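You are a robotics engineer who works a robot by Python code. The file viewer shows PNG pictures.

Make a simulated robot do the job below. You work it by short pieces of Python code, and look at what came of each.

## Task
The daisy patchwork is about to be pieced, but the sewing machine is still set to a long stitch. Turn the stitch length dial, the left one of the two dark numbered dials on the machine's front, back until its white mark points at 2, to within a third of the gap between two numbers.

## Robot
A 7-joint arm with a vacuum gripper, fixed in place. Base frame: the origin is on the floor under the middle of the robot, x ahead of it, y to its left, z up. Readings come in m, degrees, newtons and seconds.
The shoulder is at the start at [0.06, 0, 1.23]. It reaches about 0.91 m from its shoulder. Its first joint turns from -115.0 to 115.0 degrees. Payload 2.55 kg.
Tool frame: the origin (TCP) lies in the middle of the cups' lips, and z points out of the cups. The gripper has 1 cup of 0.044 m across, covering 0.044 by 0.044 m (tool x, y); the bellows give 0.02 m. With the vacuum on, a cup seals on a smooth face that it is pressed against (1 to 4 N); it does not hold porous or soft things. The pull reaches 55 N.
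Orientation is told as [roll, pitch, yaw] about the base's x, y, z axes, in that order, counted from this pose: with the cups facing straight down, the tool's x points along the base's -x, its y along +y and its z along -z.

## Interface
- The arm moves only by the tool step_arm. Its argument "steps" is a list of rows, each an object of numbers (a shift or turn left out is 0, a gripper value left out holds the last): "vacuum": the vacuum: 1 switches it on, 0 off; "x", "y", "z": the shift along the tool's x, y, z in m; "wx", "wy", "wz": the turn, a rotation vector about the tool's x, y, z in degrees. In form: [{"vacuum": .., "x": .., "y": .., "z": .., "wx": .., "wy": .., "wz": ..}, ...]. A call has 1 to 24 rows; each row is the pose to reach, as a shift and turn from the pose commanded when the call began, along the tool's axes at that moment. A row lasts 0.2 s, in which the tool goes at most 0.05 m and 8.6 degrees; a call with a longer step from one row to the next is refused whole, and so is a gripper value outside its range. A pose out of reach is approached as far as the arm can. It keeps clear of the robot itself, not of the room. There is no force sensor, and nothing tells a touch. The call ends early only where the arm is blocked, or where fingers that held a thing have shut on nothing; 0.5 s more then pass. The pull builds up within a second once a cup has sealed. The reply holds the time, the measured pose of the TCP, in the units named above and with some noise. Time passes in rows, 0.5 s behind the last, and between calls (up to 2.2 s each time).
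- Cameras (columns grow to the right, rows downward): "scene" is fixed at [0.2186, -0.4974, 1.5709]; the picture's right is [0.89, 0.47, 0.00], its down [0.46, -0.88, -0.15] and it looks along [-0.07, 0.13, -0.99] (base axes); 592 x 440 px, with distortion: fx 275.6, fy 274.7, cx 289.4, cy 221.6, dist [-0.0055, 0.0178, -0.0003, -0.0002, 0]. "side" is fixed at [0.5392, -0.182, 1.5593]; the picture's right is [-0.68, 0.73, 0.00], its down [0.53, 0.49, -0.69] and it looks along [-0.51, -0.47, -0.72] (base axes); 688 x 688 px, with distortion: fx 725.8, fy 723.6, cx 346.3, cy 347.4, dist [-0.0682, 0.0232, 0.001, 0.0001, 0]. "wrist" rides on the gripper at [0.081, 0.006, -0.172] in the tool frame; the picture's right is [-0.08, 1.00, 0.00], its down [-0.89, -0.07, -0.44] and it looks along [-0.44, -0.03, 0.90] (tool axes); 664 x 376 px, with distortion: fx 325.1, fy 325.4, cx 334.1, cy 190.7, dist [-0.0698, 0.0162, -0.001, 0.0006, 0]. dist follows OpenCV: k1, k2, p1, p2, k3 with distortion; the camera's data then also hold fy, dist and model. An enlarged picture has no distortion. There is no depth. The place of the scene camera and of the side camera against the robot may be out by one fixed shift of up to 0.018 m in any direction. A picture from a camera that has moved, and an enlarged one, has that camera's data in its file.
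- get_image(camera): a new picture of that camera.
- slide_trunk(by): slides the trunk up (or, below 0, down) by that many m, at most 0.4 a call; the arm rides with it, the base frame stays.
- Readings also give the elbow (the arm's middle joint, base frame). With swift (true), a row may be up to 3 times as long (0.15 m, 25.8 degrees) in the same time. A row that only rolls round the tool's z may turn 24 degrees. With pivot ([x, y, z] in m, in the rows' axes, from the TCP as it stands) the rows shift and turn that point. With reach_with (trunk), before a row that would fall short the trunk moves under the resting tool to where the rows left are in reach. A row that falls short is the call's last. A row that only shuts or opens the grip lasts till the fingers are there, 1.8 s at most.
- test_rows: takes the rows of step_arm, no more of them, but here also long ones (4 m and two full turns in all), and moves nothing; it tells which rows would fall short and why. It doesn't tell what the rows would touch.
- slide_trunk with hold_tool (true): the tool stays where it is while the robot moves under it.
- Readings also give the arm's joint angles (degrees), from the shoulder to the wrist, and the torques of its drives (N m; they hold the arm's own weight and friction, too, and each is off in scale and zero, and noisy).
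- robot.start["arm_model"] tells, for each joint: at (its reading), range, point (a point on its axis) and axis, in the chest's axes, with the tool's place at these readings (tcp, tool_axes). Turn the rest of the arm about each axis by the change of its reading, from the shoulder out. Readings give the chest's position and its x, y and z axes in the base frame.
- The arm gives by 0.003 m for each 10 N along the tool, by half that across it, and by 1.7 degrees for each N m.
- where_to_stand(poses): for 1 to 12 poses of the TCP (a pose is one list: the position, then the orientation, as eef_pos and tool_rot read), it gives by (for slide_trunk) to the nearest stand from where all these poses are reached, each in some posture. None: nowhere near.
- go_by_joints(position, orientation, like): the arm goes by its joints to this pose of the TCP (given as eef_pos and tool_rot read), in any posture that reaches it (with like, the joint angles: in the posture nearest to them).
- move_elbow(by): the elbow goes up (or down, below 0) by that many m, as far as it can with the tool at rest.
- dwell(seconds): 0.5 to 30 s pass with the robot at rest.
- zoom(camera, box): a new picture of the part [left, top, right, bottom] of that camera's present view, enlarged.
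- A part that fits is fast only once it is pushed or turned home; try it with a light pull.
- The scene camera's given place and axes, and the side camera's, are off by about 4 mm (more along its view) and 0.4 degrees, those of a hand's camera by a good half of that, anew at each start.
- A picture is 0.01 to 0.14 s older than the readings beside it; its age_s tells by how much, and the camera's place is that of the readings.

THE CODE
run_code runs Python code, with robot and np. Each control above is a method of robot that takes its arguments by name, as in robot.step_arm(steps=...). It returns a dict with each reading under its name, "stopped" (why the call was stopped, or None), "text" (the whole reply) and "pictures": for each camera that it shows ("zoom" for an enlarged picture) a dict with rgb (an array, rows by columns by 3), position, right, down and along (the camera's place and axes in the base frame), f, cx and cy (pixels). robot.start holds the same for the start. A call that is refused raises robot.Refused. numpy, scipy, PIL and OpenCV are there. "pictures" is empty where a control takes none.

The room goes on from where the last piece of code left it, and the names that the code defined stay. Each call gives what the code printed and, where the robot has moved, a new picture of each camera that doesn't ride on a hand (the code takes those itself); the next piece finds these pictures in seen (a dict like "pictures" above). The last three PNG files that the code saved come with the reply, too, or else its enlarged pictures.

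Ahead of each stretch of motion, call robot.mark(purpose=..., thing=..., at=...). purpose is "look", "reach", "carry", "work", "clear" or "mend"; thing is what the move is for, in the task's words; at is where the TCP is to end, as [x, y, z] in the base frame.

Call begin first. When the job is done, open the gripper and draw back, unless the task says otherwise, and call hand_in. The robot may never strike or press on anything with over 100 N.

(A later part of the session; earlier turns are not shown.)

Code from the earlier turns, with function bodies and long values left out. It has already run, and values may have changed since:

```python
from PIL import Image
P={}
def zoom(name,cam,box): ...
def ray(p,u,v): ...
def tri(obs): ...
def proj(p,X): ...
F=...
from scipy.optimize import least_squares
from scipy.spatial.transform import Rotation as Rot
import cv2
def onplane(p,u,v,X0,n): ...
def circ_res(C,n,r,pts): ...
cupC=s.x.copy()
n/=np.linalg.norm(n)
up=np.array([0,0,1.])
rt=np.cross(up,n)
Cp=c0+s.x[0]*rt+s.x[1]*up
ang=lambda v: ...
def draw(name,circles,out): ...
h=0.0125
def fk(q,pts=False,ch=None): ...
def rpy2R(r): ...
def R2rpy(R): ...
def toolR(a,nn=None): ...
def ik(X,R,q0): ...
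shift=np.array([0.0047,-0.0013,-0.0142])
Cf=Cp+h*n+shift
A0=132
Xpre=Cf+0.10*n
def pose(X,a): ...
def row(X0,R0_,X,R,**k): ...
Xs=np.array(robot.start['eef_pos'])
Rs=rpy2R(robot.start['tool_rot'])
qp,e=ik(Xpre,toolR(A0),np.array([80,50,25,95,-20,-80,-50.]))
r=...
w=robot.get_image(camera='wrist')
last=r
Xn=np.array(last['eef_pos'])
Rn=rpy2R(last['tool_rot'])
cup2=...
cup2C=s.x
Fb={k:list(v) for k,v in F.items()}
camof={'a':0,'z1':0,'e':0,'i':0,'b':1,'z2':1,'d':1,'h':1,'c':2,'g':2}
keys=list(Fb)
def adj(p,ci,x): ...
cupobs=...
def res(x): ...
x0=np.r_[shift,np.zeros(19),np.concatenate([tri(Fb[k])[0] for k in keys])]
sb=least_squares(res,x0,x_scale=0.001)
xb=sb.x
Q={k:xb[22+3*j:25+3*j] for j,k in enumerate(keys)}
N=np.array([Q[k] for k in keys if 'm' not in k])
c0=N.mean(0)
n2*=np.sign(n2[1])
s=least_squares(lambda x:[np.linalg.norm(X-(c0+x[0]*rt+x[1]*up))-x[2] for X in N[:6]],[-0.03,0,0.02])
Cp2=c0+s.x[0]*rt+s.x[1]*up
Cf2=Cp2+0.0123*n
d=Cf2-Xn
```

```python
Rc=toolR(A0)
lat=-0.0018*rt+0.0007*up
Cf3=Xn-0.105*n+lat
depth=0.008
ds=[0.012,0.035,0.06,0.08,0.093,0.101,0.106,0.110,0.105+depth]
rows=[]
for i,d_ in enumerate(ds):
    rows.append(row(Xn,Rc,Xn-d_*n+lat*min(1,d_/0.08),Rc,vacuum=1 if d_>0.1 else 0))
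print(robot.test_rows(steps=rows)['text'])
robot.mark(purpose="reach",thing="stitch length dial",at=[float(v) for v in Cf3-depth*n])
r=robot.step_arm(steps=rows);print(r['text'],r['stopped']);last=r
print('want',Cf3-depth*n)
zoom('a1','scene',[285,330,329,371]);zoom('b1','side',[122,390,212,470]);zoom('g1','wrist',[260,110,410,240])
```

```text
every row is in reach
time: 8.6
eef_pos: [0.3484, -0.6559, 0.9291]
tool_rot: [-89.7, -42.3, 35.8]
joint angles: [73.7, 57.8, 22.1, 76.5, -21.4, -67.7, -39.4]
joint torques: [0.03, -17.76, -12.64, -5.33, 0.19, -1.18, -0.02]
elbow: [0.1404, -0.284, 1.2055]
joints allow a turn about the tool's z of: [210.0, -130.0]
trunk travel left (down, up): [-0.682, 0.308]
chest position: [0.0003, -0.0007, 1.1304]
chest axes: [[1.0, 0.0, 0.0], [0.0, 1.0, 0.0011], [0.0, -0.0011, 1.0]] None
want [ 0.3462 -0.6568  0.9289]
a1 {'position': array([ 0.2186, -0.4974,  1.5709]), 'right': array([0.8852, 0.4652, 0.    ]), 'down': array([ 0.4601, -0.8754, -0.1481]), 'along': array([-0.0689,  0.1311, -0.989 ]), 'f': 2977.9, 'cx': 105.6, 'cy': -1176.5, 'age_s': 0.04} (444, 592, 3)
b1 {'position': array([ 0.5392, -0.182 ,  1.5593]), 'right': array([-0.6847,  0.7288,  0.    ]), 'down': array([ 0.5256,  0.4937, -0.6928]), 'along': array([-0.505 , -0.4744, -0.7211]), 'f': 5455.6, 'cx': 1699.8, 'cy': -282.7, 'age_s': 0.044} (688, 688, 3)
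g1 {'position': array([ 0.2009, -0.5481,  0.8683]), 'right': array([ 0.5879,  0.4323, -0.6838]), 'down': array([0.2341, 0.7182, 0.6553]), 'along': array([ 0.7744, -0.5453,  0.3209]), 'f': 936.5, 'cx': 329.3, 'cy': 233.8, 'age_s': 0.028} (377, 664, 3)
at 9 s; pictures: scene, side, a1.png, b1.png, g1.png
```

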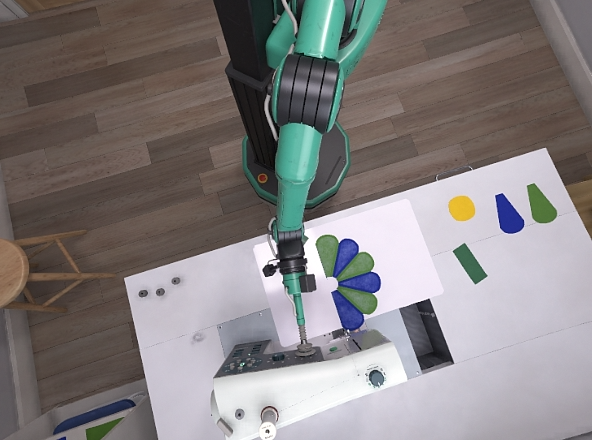

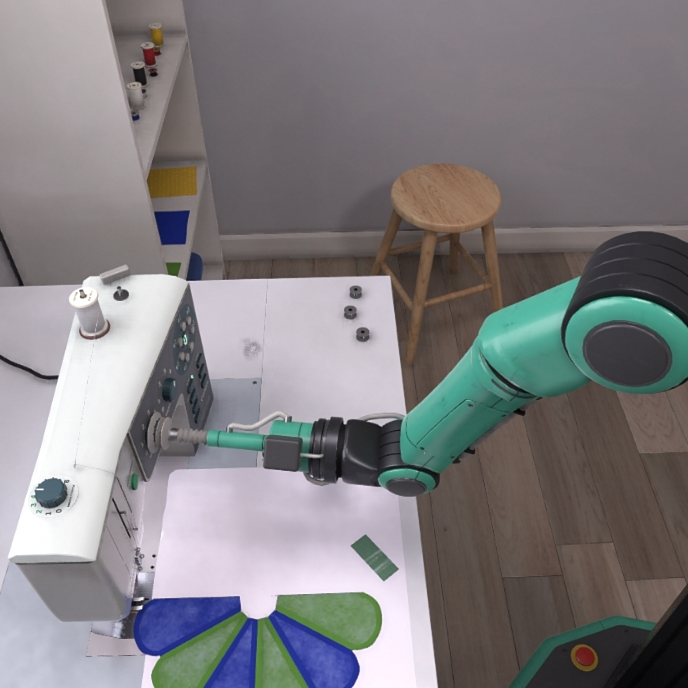

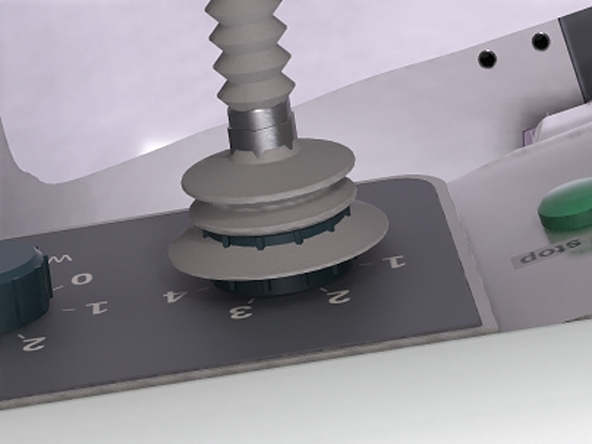

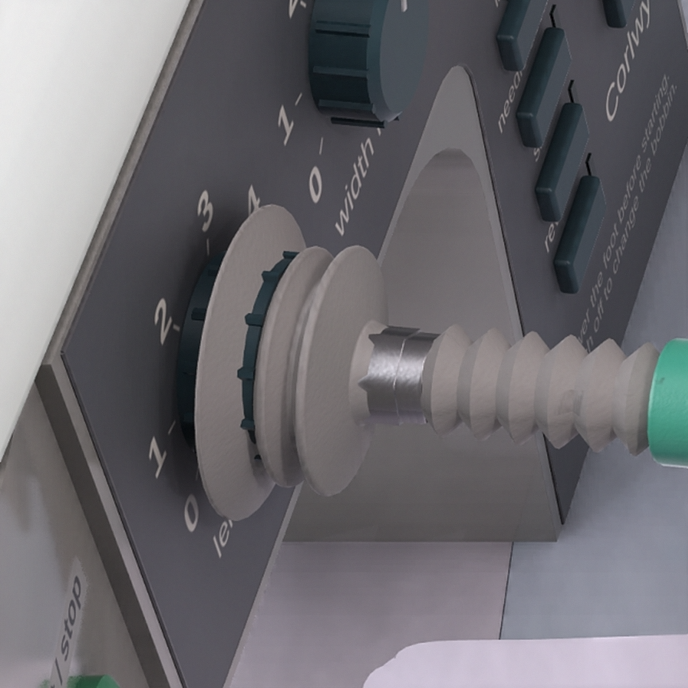

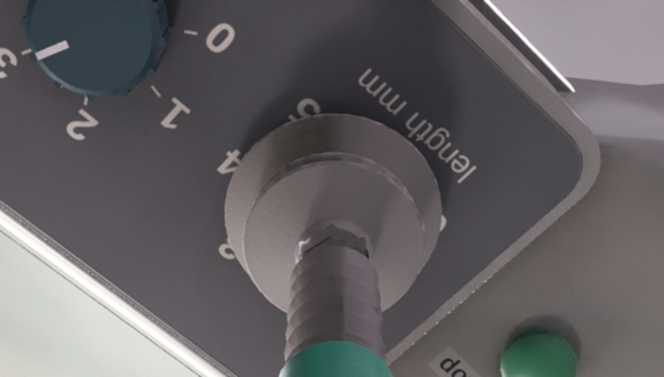

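```python
def unwrap(name,r_=0.0152):
    a=np.radians(np.arange(-100,100,0.25));hh=np.arange(0.014,-0.001,-0.0001)
    X=Cp+r_*(np.sin(a)[None,:,None]*rt+np.cos(a)[None,:,None]*up)+hh[:,None,None]*n
    uv=proj(P[name],X).astype(np.float32)
    im=cv2.remap(P[name]['rgb'],uv[...,0],uv[...,1],cv2.INTER_CUBIC)
    im=np.clip(im.astype(float)*2.2,0,255).astype(np.uint8)
    for t in range(-90,100,10):
        x=int((t+100)*4);cv2.line(im,(x,0),(x,6),(255,0,0),1)
        if t%30==0: cv2.putText(im,str(t),(x-10,18),0,0.4,(255,0,0),1)
    return im
def zq(name,cam,box):
    P[name]=robot.zoom(camera=cam, box=box)['pictures']['zoom'];return P[name]
zq('a1','scene',[285,338,329,371]);zq('b1','side',[122,400,186,464])
robot.mark(purpose="work",thing="stitch length dial",at=[float(v) for v in Cf3-depth*n])
r=robot.step_arm(steps=[dict(wz=-5,vacuum=1),dict(wz=-13),dict(wz=-20)]);print(r['text'],r['stopped']);last=r
zq('a2','scene',[285,338,329,371]);zq('b2','side',[122,400,186,464])
Image.fromarray(np.vstack([unwrap(k) for k in ['a','a1','a2','b','b1','b2']])).save('u.png')
Image.fromarray(np.hstack([P['b1']['rgb'],P['b2']['rgb']])).save('bb.png')
Image.fromarray(np.hstack([P['a1']['rgb'],P['a2']['rgb']])).save('aa.png')
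```

```text
time: 9.5
eef_pos: [0.3473, -0.6556, 0.9277]
tool_rot: [-90.1, -21.9, 36.0]
joint angles: [73.8, 57.6, 23.2, 75.7, -21.4, -67.9, -59.8]
joint torques: [0.28, -17.3, -13.82, -6.57, 0.13, -1.18, 0.06]
elbow: [0.1442, -0.2805, 1.2007]
joints allow a turn about the tool's z of: [230.0, -110.0]
trunk travel left (down, up): [-0.682, 0.308]
chest position: [0.0003, -0.0007, 1.1304]
chest axes: [[1.0, 0.0, 0.0], [0.0, 1.0, 0.0011], [0.0, -0.0011, 1.0]] None
at 10 s; pictures: scene, side, u.png, bb.png, aa.png
```

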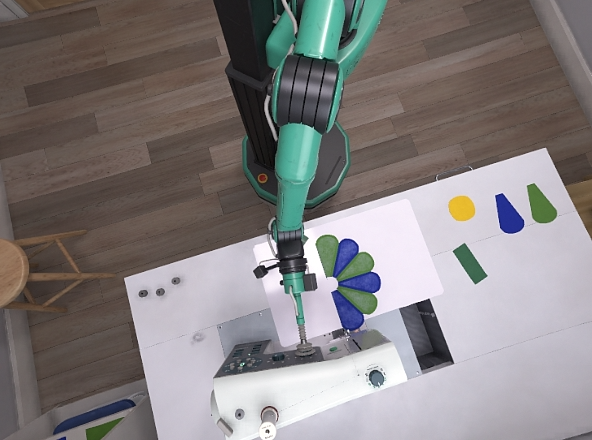

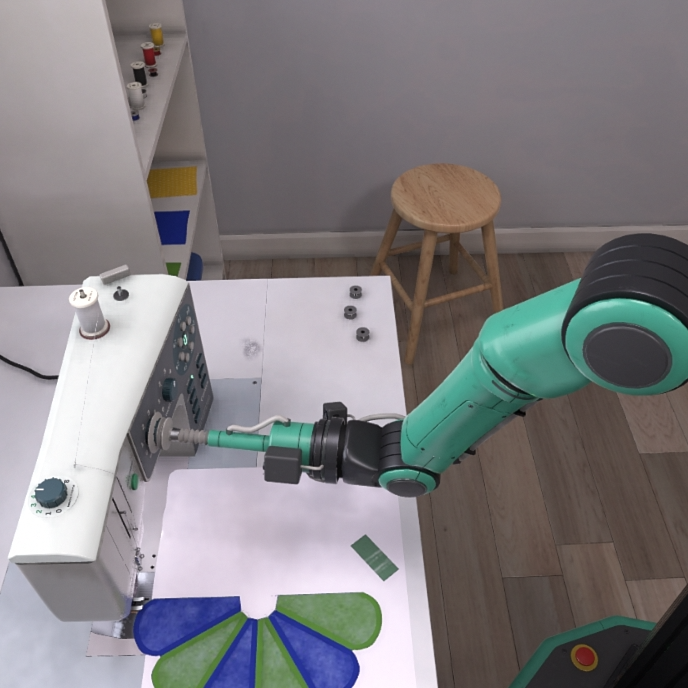

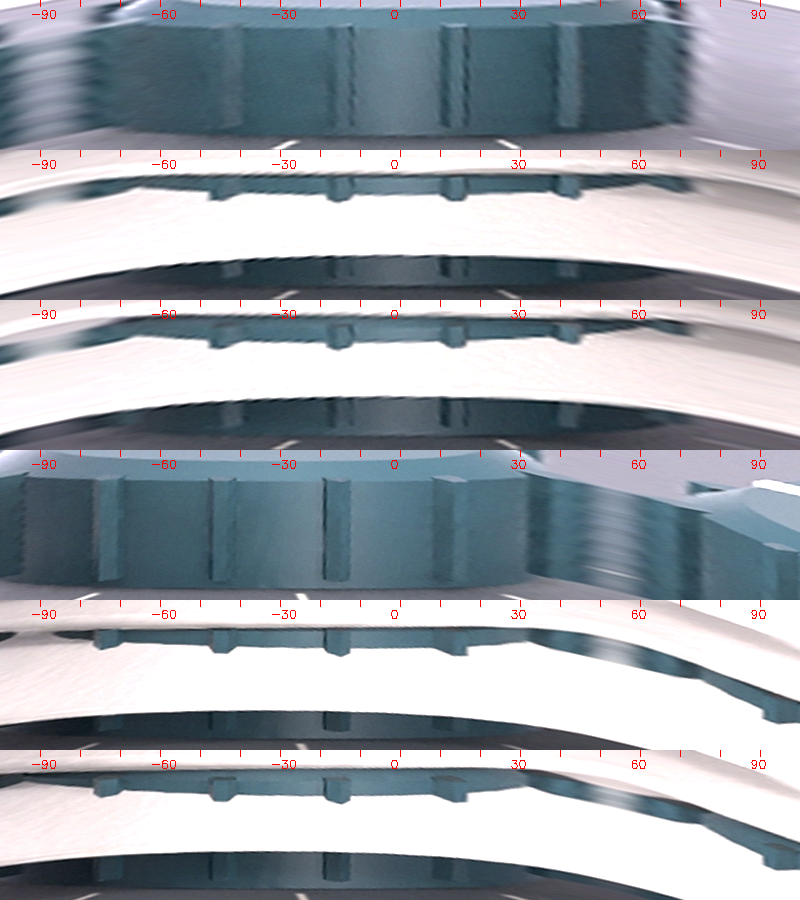

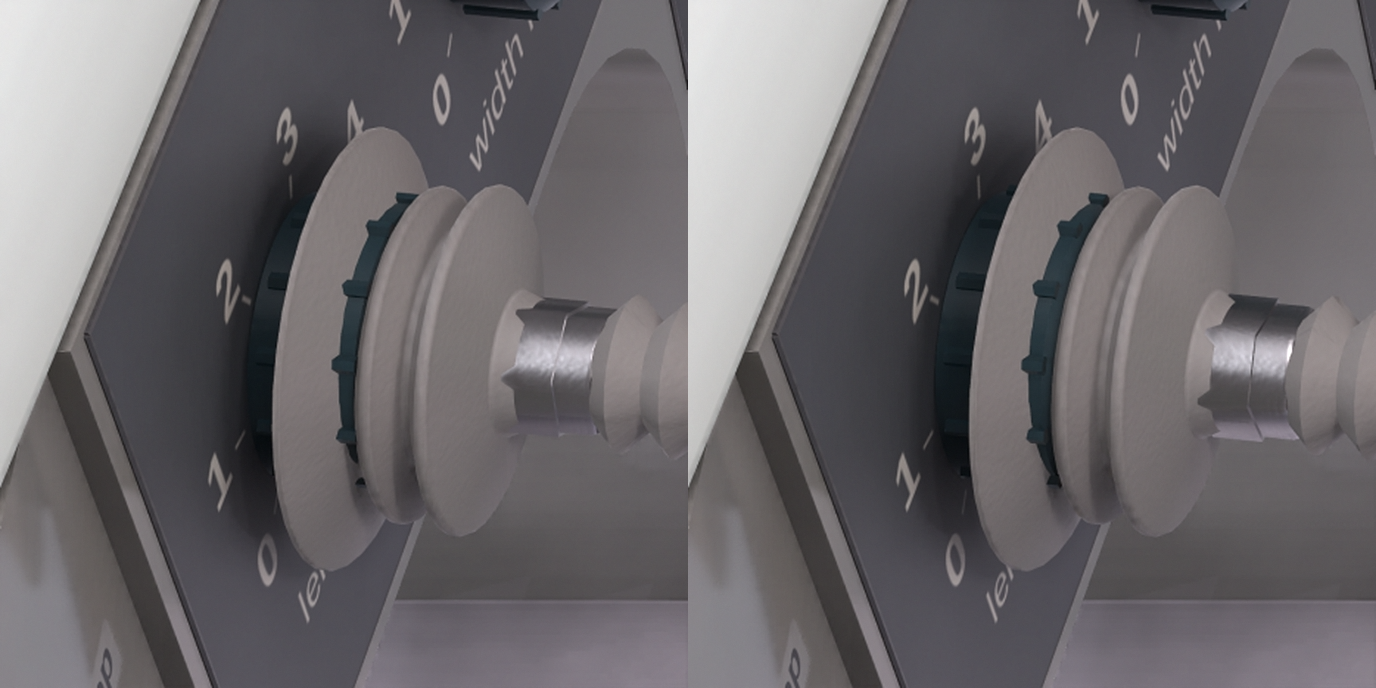

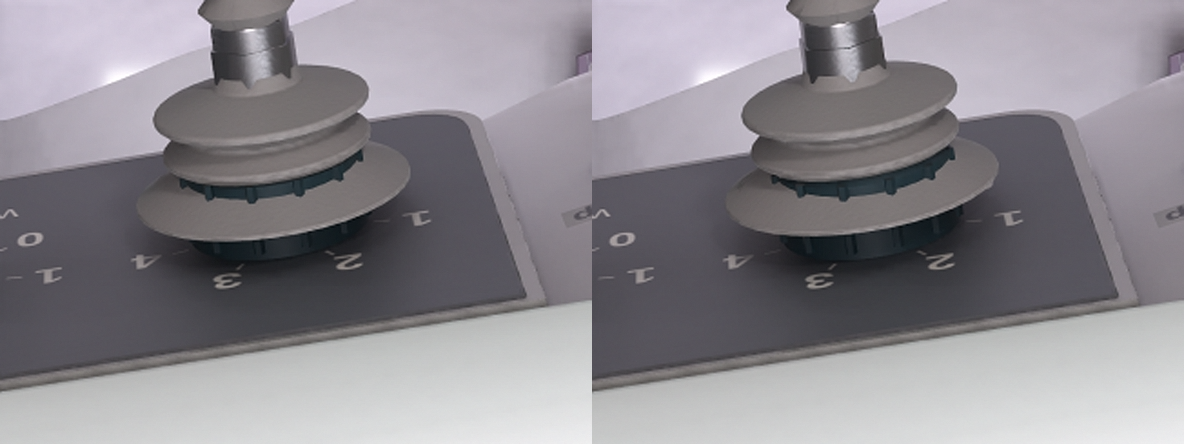

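```python
zq('s2','side',[130,385,230,485]);zq('g2','wrist',[280,140,390,240])
depth=0.015
robot.mark(purpose="reach",thing="stitch length dial",at=[float(v) for v in Cf3-depth*n])
r=robot.step_arm(steps=[dict(z=0.002,vacuum=0),dict(z=0.0045),dict(z=0.007)]);print(r['text'],r['stopped']);last=r
zq('a3','scene',[285,338,329,371]);zq('b3','side',[122,400,186,464]);zq('s3','side',[130,385,230,485]);zq('g3','wrist',[280,140,390,240])
Image.fromarray(np.hstack([P['b2']['rgb'],P['b3']['rgb']])).save('bb.png')
Image.fromarray(np.vstack([P['s2']['rgb'][170:520],P['s3']['rgb'][170:520]])).save('ss.png')
Image.fromarray(np.hstack([P['g2']['rgb'],P['g3']['rgb']])).save('gg.png')
```

```text
time: 10.4
eef_pos: [0.3531, -0.6611, 0.9282]
tool_rot: [-90.1, -22.0, 36.0]
joint angles: [73.4, 58.4, 22.5, 74.4, -21.3, -66.9, -59.4]
joint torques: [-0.08, -17.73, -14.36, -6.74, 0.13, -1.29, 0.07]
elbow: [0.1455, -0.2805, 1.2027]
joints allow a turn about the tool's z of: [230.0, -110.0]
trunk travel left (down, up): [-0.682, 0.308]
chest position: [0.0002, -0.0007, 1.1304]
chest axes: [[1.0, 0.0, 0.0001], [0.0, 1.0, 0.0011], [-0.0001, -0.0011, 1.0]] None
at 10 s; pictures: scene, side, bb.png, ss.png, gg.png
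```

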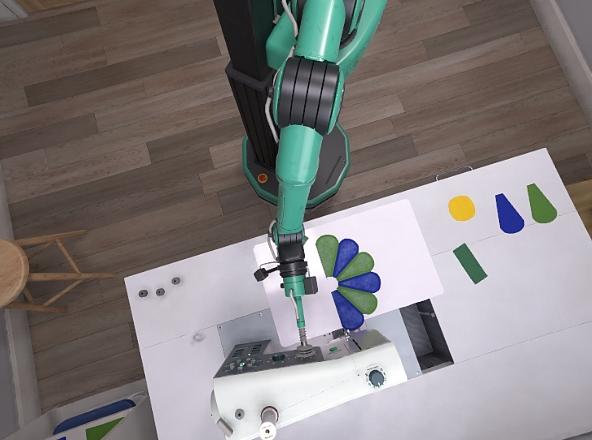

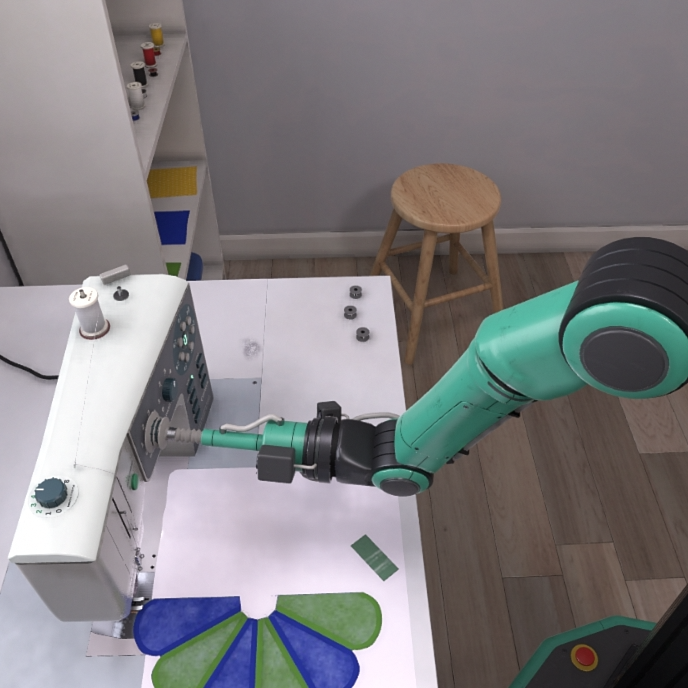

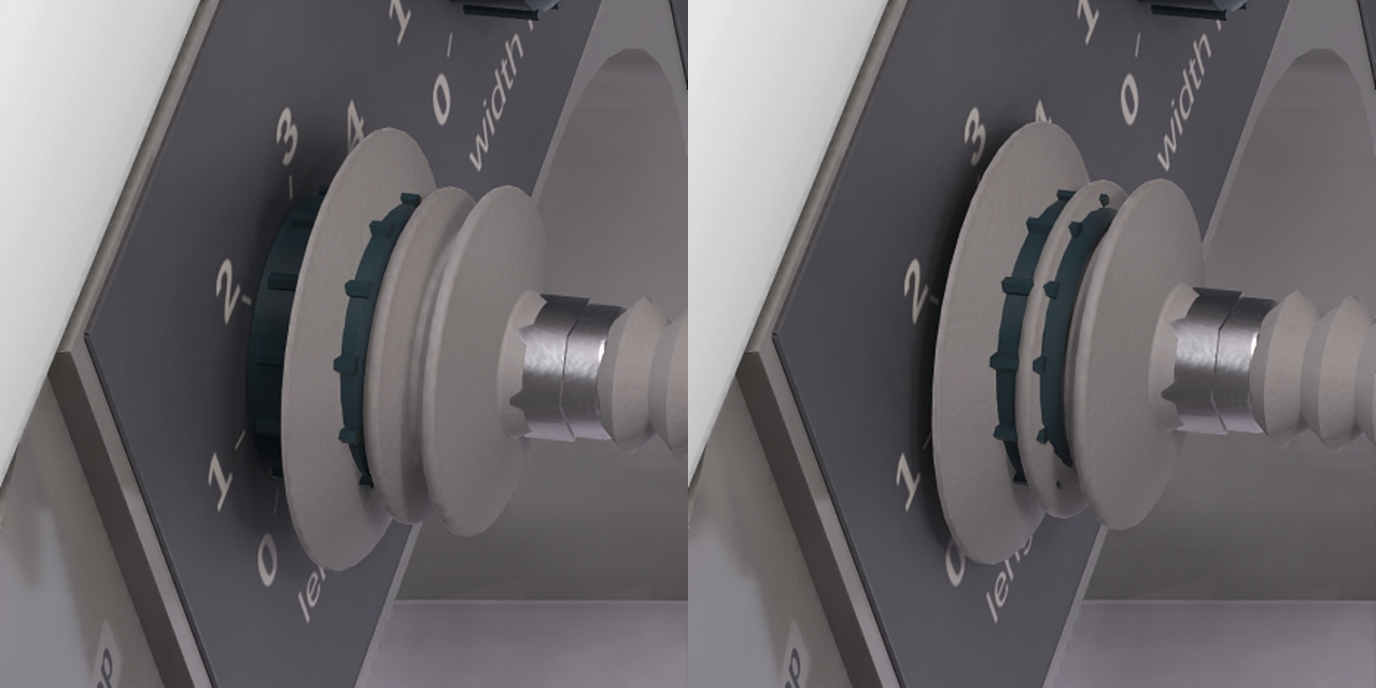

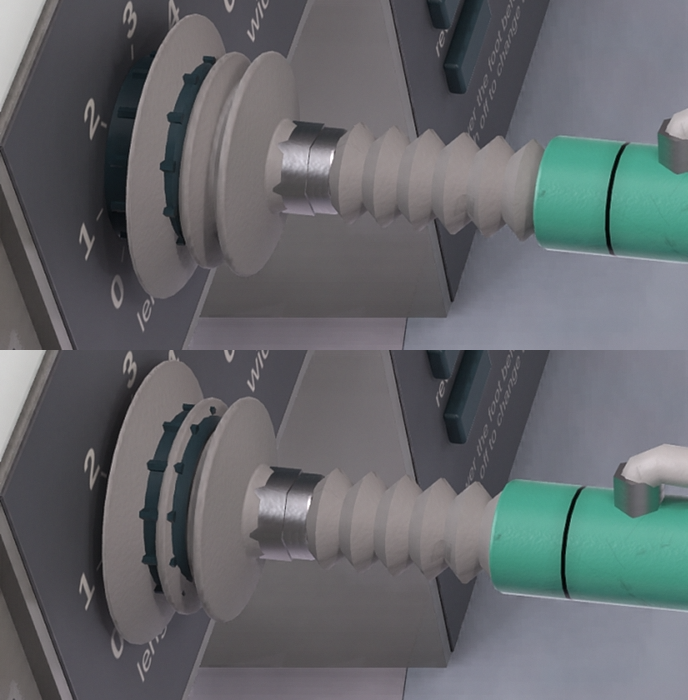

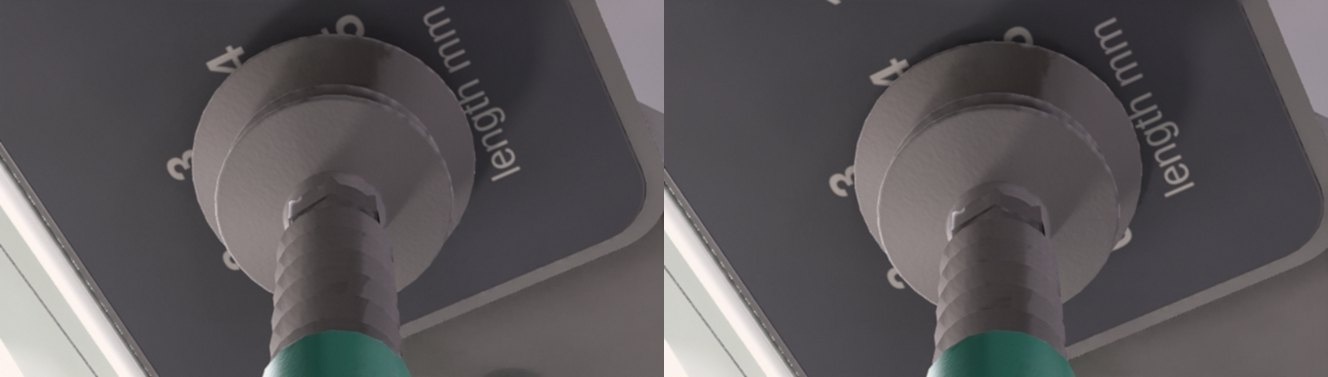

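```python
def drawm(name,circles):
    im=P[name]['rgb'].copy()
    for C,nn,r_,col in circles:
        a=np.cross(nn,[0.3,0.2,0.9]);a/=np.linalg.norm(a);b=np.cross(nn,a)
        t=np.linspace(0,2*np.pi,60)[:,None]
        for u,v in proj(P[name],C+r_*(np.cos(t)*a+np.sin(t)*b)): cv2.circle(im,(int(round(u)),int(round(v))),1,col,-1)
    return im
for k in ['a3','b3']:
    Image.fromarray(drawm(k,[(Cp,n,0.0221,(255,0,0))])).resize((P[k]['rgb'].shape[1]*2,P[k]['rgb'].shape[0]*2),Image.BICUBIC).save(k+'.png')
print(proj(P['a3'],Cp),proj(P['b3'],Cp))
```

```text
[277.7714 228.1138] [301.1085 335.1643]
at 10 s; pictures: a3.png, b3.png
```

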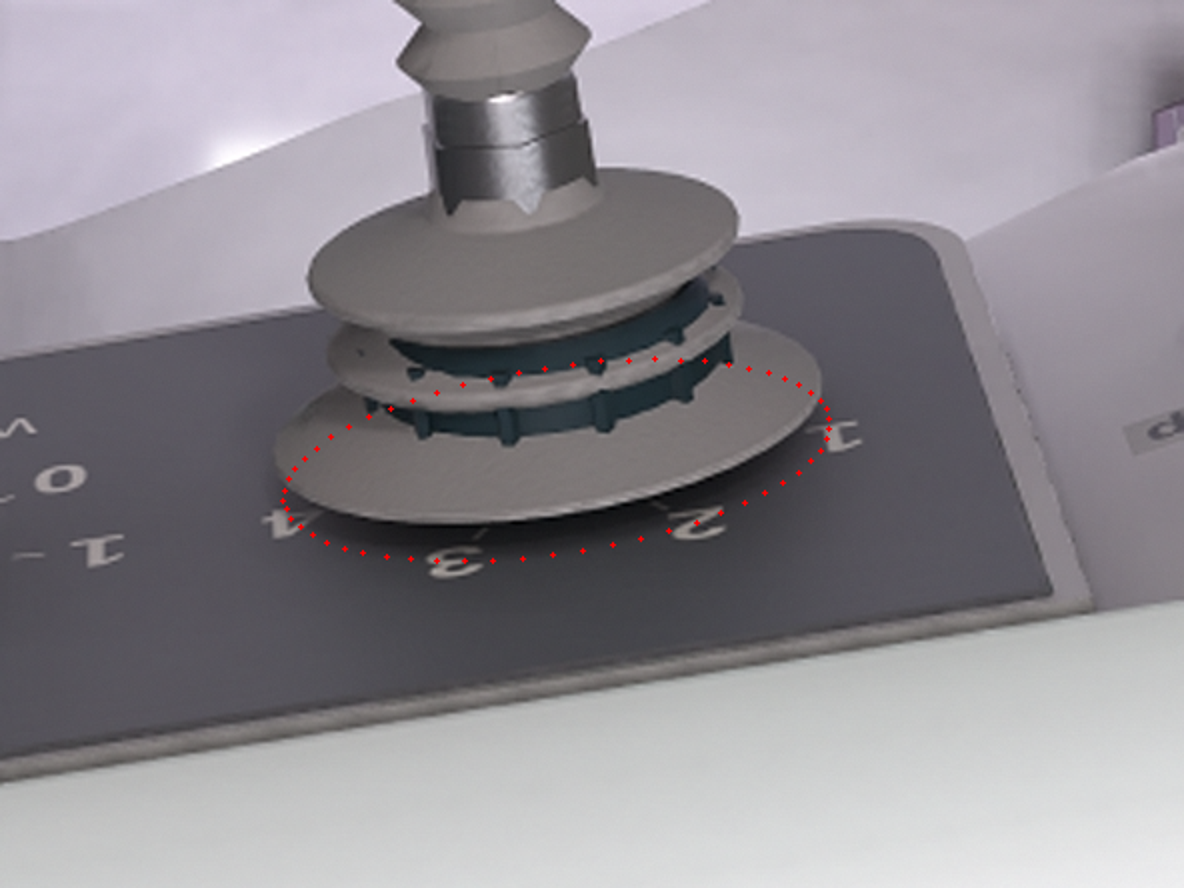

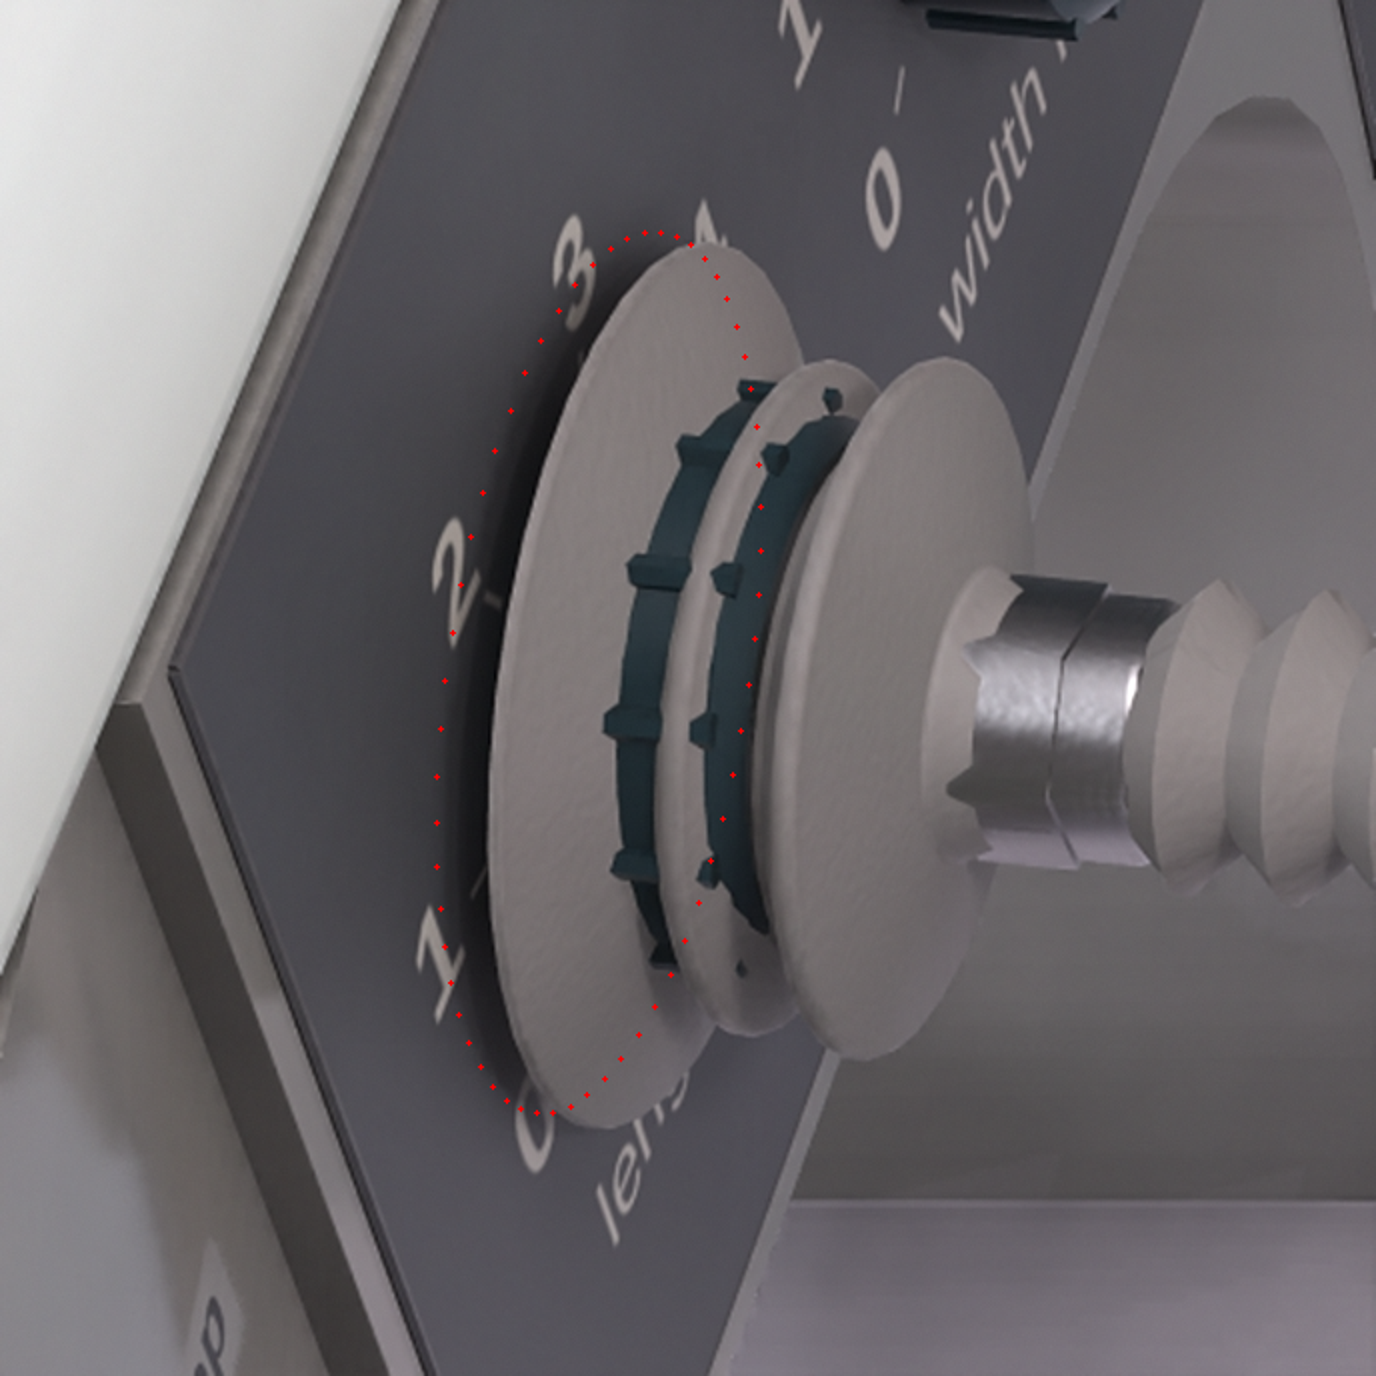

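```python
depth=0.027
robot.mark(purpose="work",thing="stitch length dial",at=[float(v) for v in Cf3-depth*n])
r=robot.step_arm(steps=[dict(z=0.004,vacuum=0),dict(z=0.009),dict(z=0.012),dict(z=0.012,wz=-5),dict(z=0.012,wz=-13),dict(z=0.012,wz=-20)]);print(r['text'],r['stopped']);last=r
zq('a4','scene',[285,338,329,371]);zq('b4','side',[122,400,186,464]);zq('s4','side',[130,385,230,485])
Image.fromarray(np.vstack([unwrap(k) for k in ['a','a3','a4','b','b3','b4']])).save('u.png')
Image.fromarray(np.hstack([P['b3']['rgb'],P['b4']['rgb']])).save('bb.png')
Image.fromarray(np.vstack([P['s3']['rgb'][170:520],P['s4']['rgb'][170:520]])).save('ss.png')
```

```text
time: 12.1
eef_pos: [0.3566, -0.6701, 0.9295]
tool_rot: [-90.2, -2.0, 36.0]
joint angles: [73.0, 59.8, 22.4, 71.2, -21.1, -65.1, -78.7]
joint torques: [-0.98, -18.73, -14.29, -7.83, 0.1, -1.06, 0.0]
elbow: [0.1466, -0.2835, 1.1943]
joints allow a turn about the tool's z of: [250.0, -90.0]
trunk travel left (down, up): [-0.682, 0.308]
chest position: [-0.0003, -0.0002, 1.1304]
chest axes: [[1.0, 0.0, 0.0005], [0.0, 1.0, 0.0006], [-0.0005, -0.0006, 1.0]] None
at 12 s; pictures: scene, side, u.png, bb.png, ss.png
```

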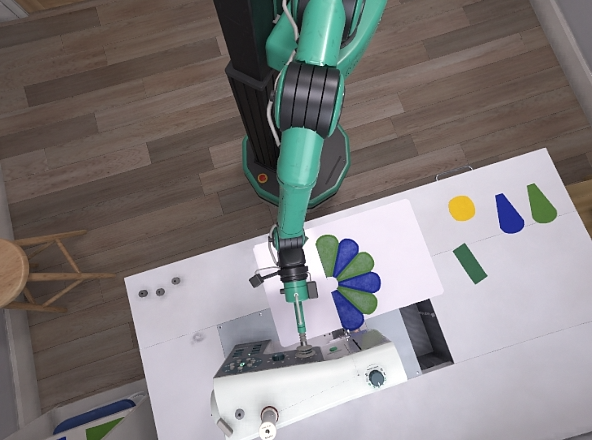

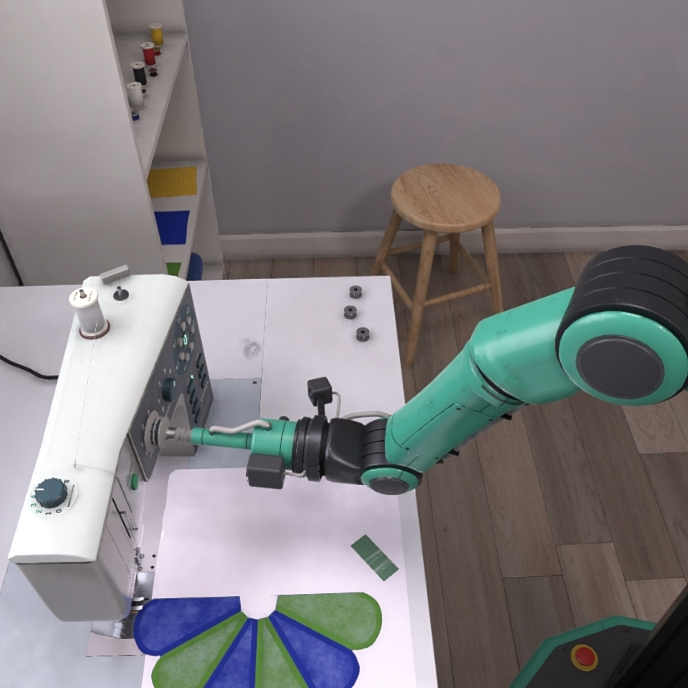

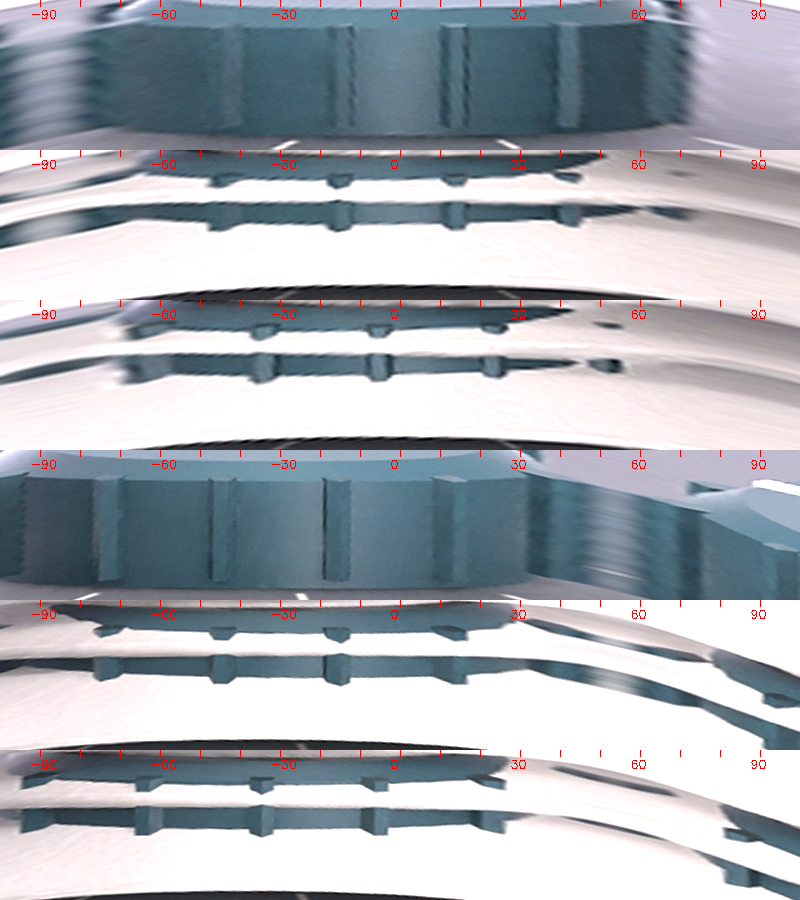

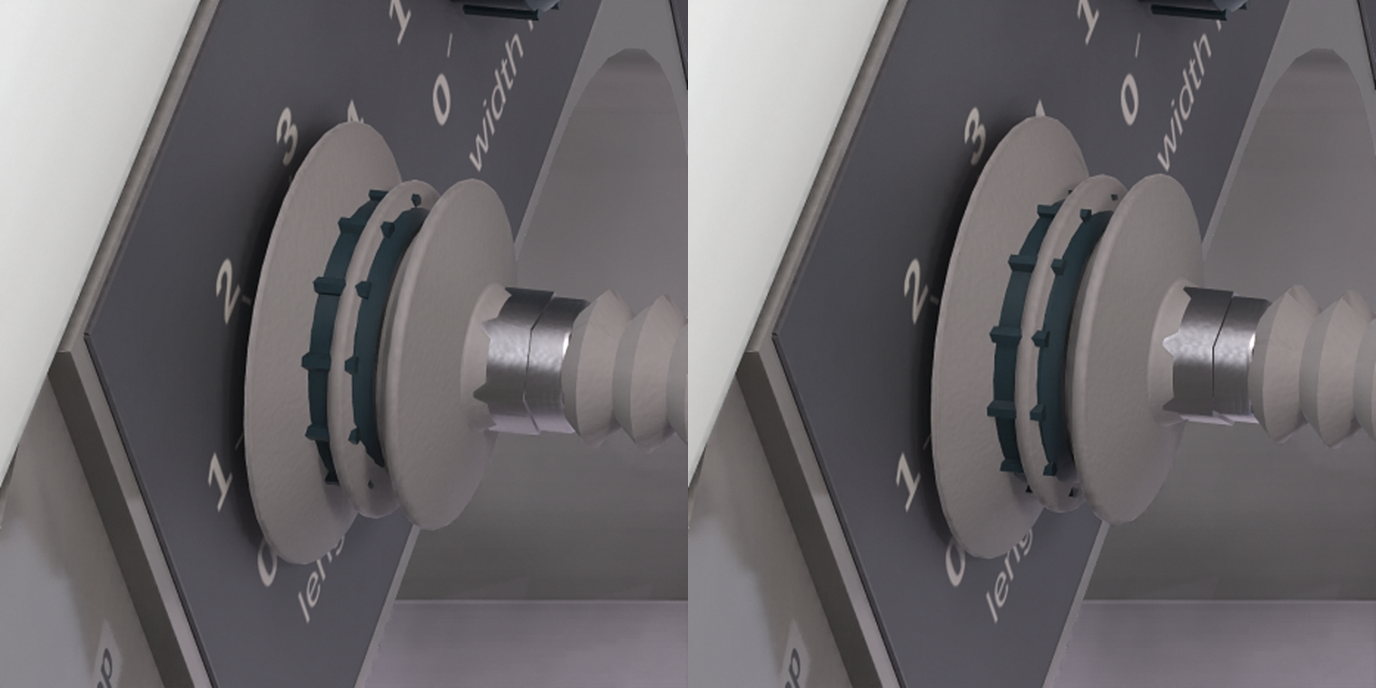

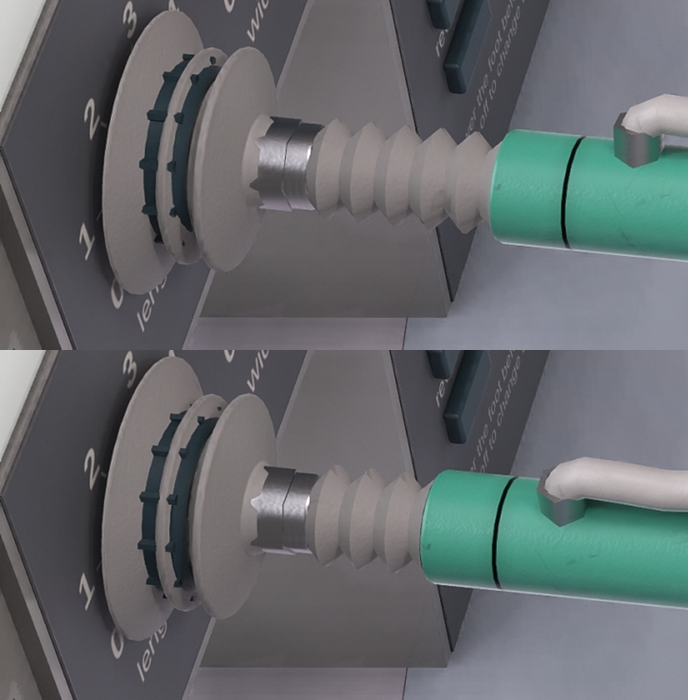

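```python
rows=[dict(wz=-float(a)) for a in [5,13,22,31,40,49,58,67,75,80]]
t=robot.test_rows(steps=rows)['text'];print(t)
assert 'every row' in t
robot.mark(purpose="work",thing="stitch length dial",at=[float(v) for v in Cf3-depth*n])
r=robot.step_arm(steps=rows);print(r['text'],r['stopped']);last=r
zq('a5','scene',[285,338,329,371]);zq('b5','side',[122,400,186,464])
Image.fromarray(np.vstack([unwrap(k) for k in ['a','a4','a5','b','b4','b5']])).save('u.png')
Image.fromarray(np.hstack([P['b4']['rgb'],P['b5']['rgb']])).save('bb.png')
Image.fromarray(np.hstack([P['a4']['rgb'],P['a5']['rgb']])).save('aa.png')
```

```text
every row is in reach
time: 14.4
eef_pos: [0.3569, -0.6698, 0.9298]
tool_rot: [-88.7, 77.7, 37.3]
joint angles: [73.0, 57.6, 26.4, 68.5, -21.3, -63.9, -158.1]
joint torques: [-0.98, -17.75, -14.15, -6.6, -0.01, -0.68, 0.05]
elbow: [0.1453, -0.2782, 1.1946]
joints allow a turn about the tool's z of: [330.0, -10.0]
trunk travel left (down, up): [-0.682, 0.308]
chest position: [-0.0003, -0.0, 1.1304]
chest axes: [[1.0, 0.0001, 0.0005], [-0.0001, 1.0, 0.0005], [-0.0005, -0.0005, 1.0]] None
at 14 s; pictures: scene, side, u.png, bb.png, aa.png
```

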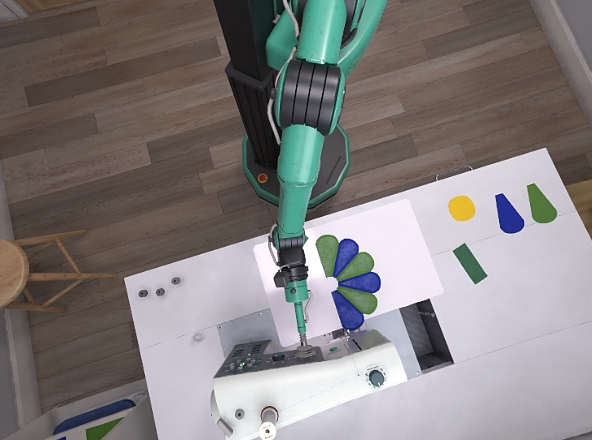

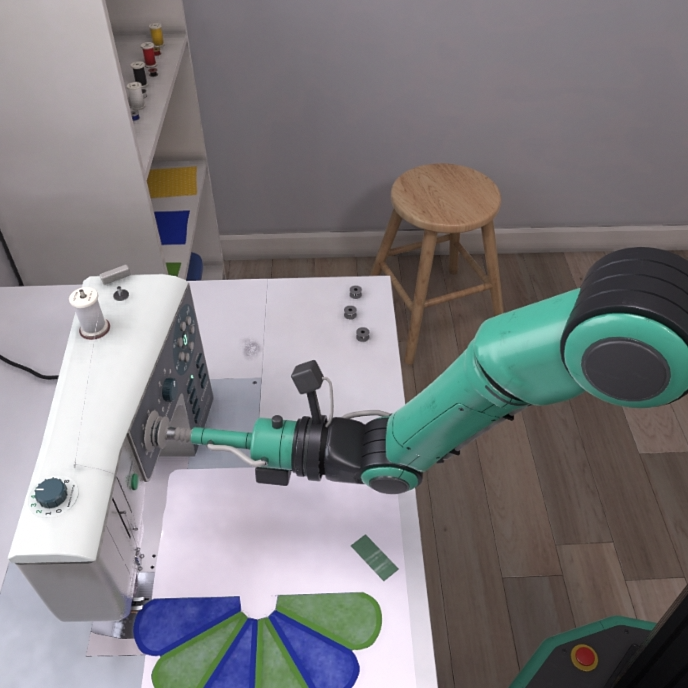

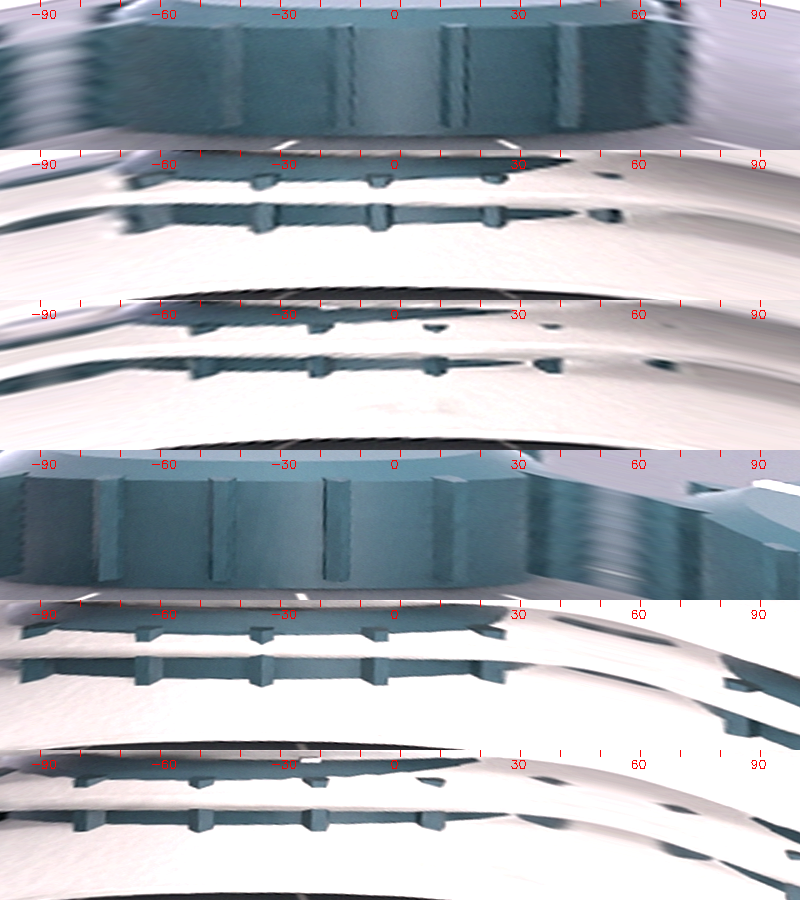

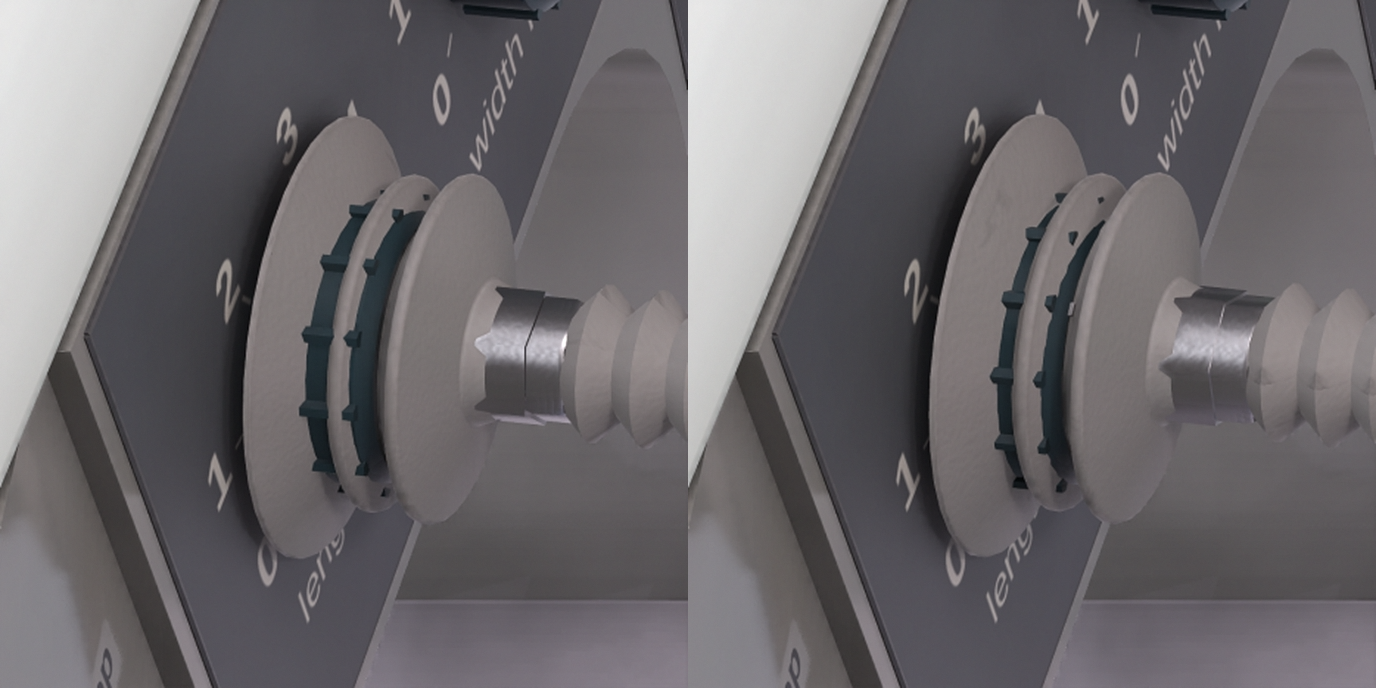

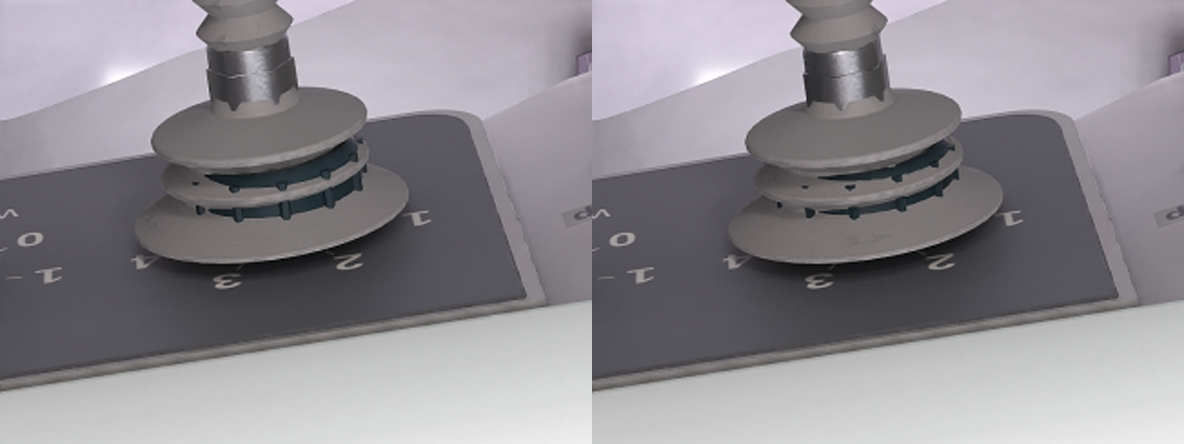

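```python
rows=[dict(z=-d_,vacuum=0) for d_ in [0.006,0.016,0.028,0.045,0.075,0.11,0.135,0.15]]
t=robot.test_rows(steps=rows)['text'];print(t)
assert 'every row' in t
robot.mark(purpose="clear",thing="stitch length dial",at=[float(v) for v in Cf3+(0.15-depth)*n])
r=robot.step_arm(steps=rows);print(r['text'],r['stopped']);last=r
zq('g6','wrist',[235,75,395,165]);zq('z6','side',[110,350,230,470]);zq('y6','scene',[200,290,420,440])
Image.fromarray(P['g6']['rgb']).resize((1328,754),Image.BICUBIC).save('g6.png')
Image.fromarray(np.hstack([P['z2']['rgb'],P['z6']['rgb']])).save('bb.png')
Image.fromarray(np.hstack([P['f']['rgb'],P['y6']['rgb']])).save('aa.png')
```

```text
every row is in reach
time: 16.6
eef_pos: [0.272, -0.5513, 0.9291]
tool_rot: [-88.8, 77.8, 37.2]
joint angles: [81.3, 41.9, 37.3, 95.0, -27.4, -84.6, -165.1]
joint torques: [0.33, -14.03, -10.32, -3.74, 0.1, -1.28, 0.0]
elbow: [0.098, -0.2615, 1.2381]
joints allow a turn about the tool's z of: [340.0, 0.0]
trunk travel left (down, up): [-0.682, 0.308]
chest position: [-0.0001, -0.0005, 1.1304]
chest axes: [[1.0, 0.0, 0.0003], [0.0, 1.0, 0.0009], [-0.0003, -0.0009, 1.0]] None
at 17 s; pictures: scene, side, g6.png, bb.png, aa.png
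```

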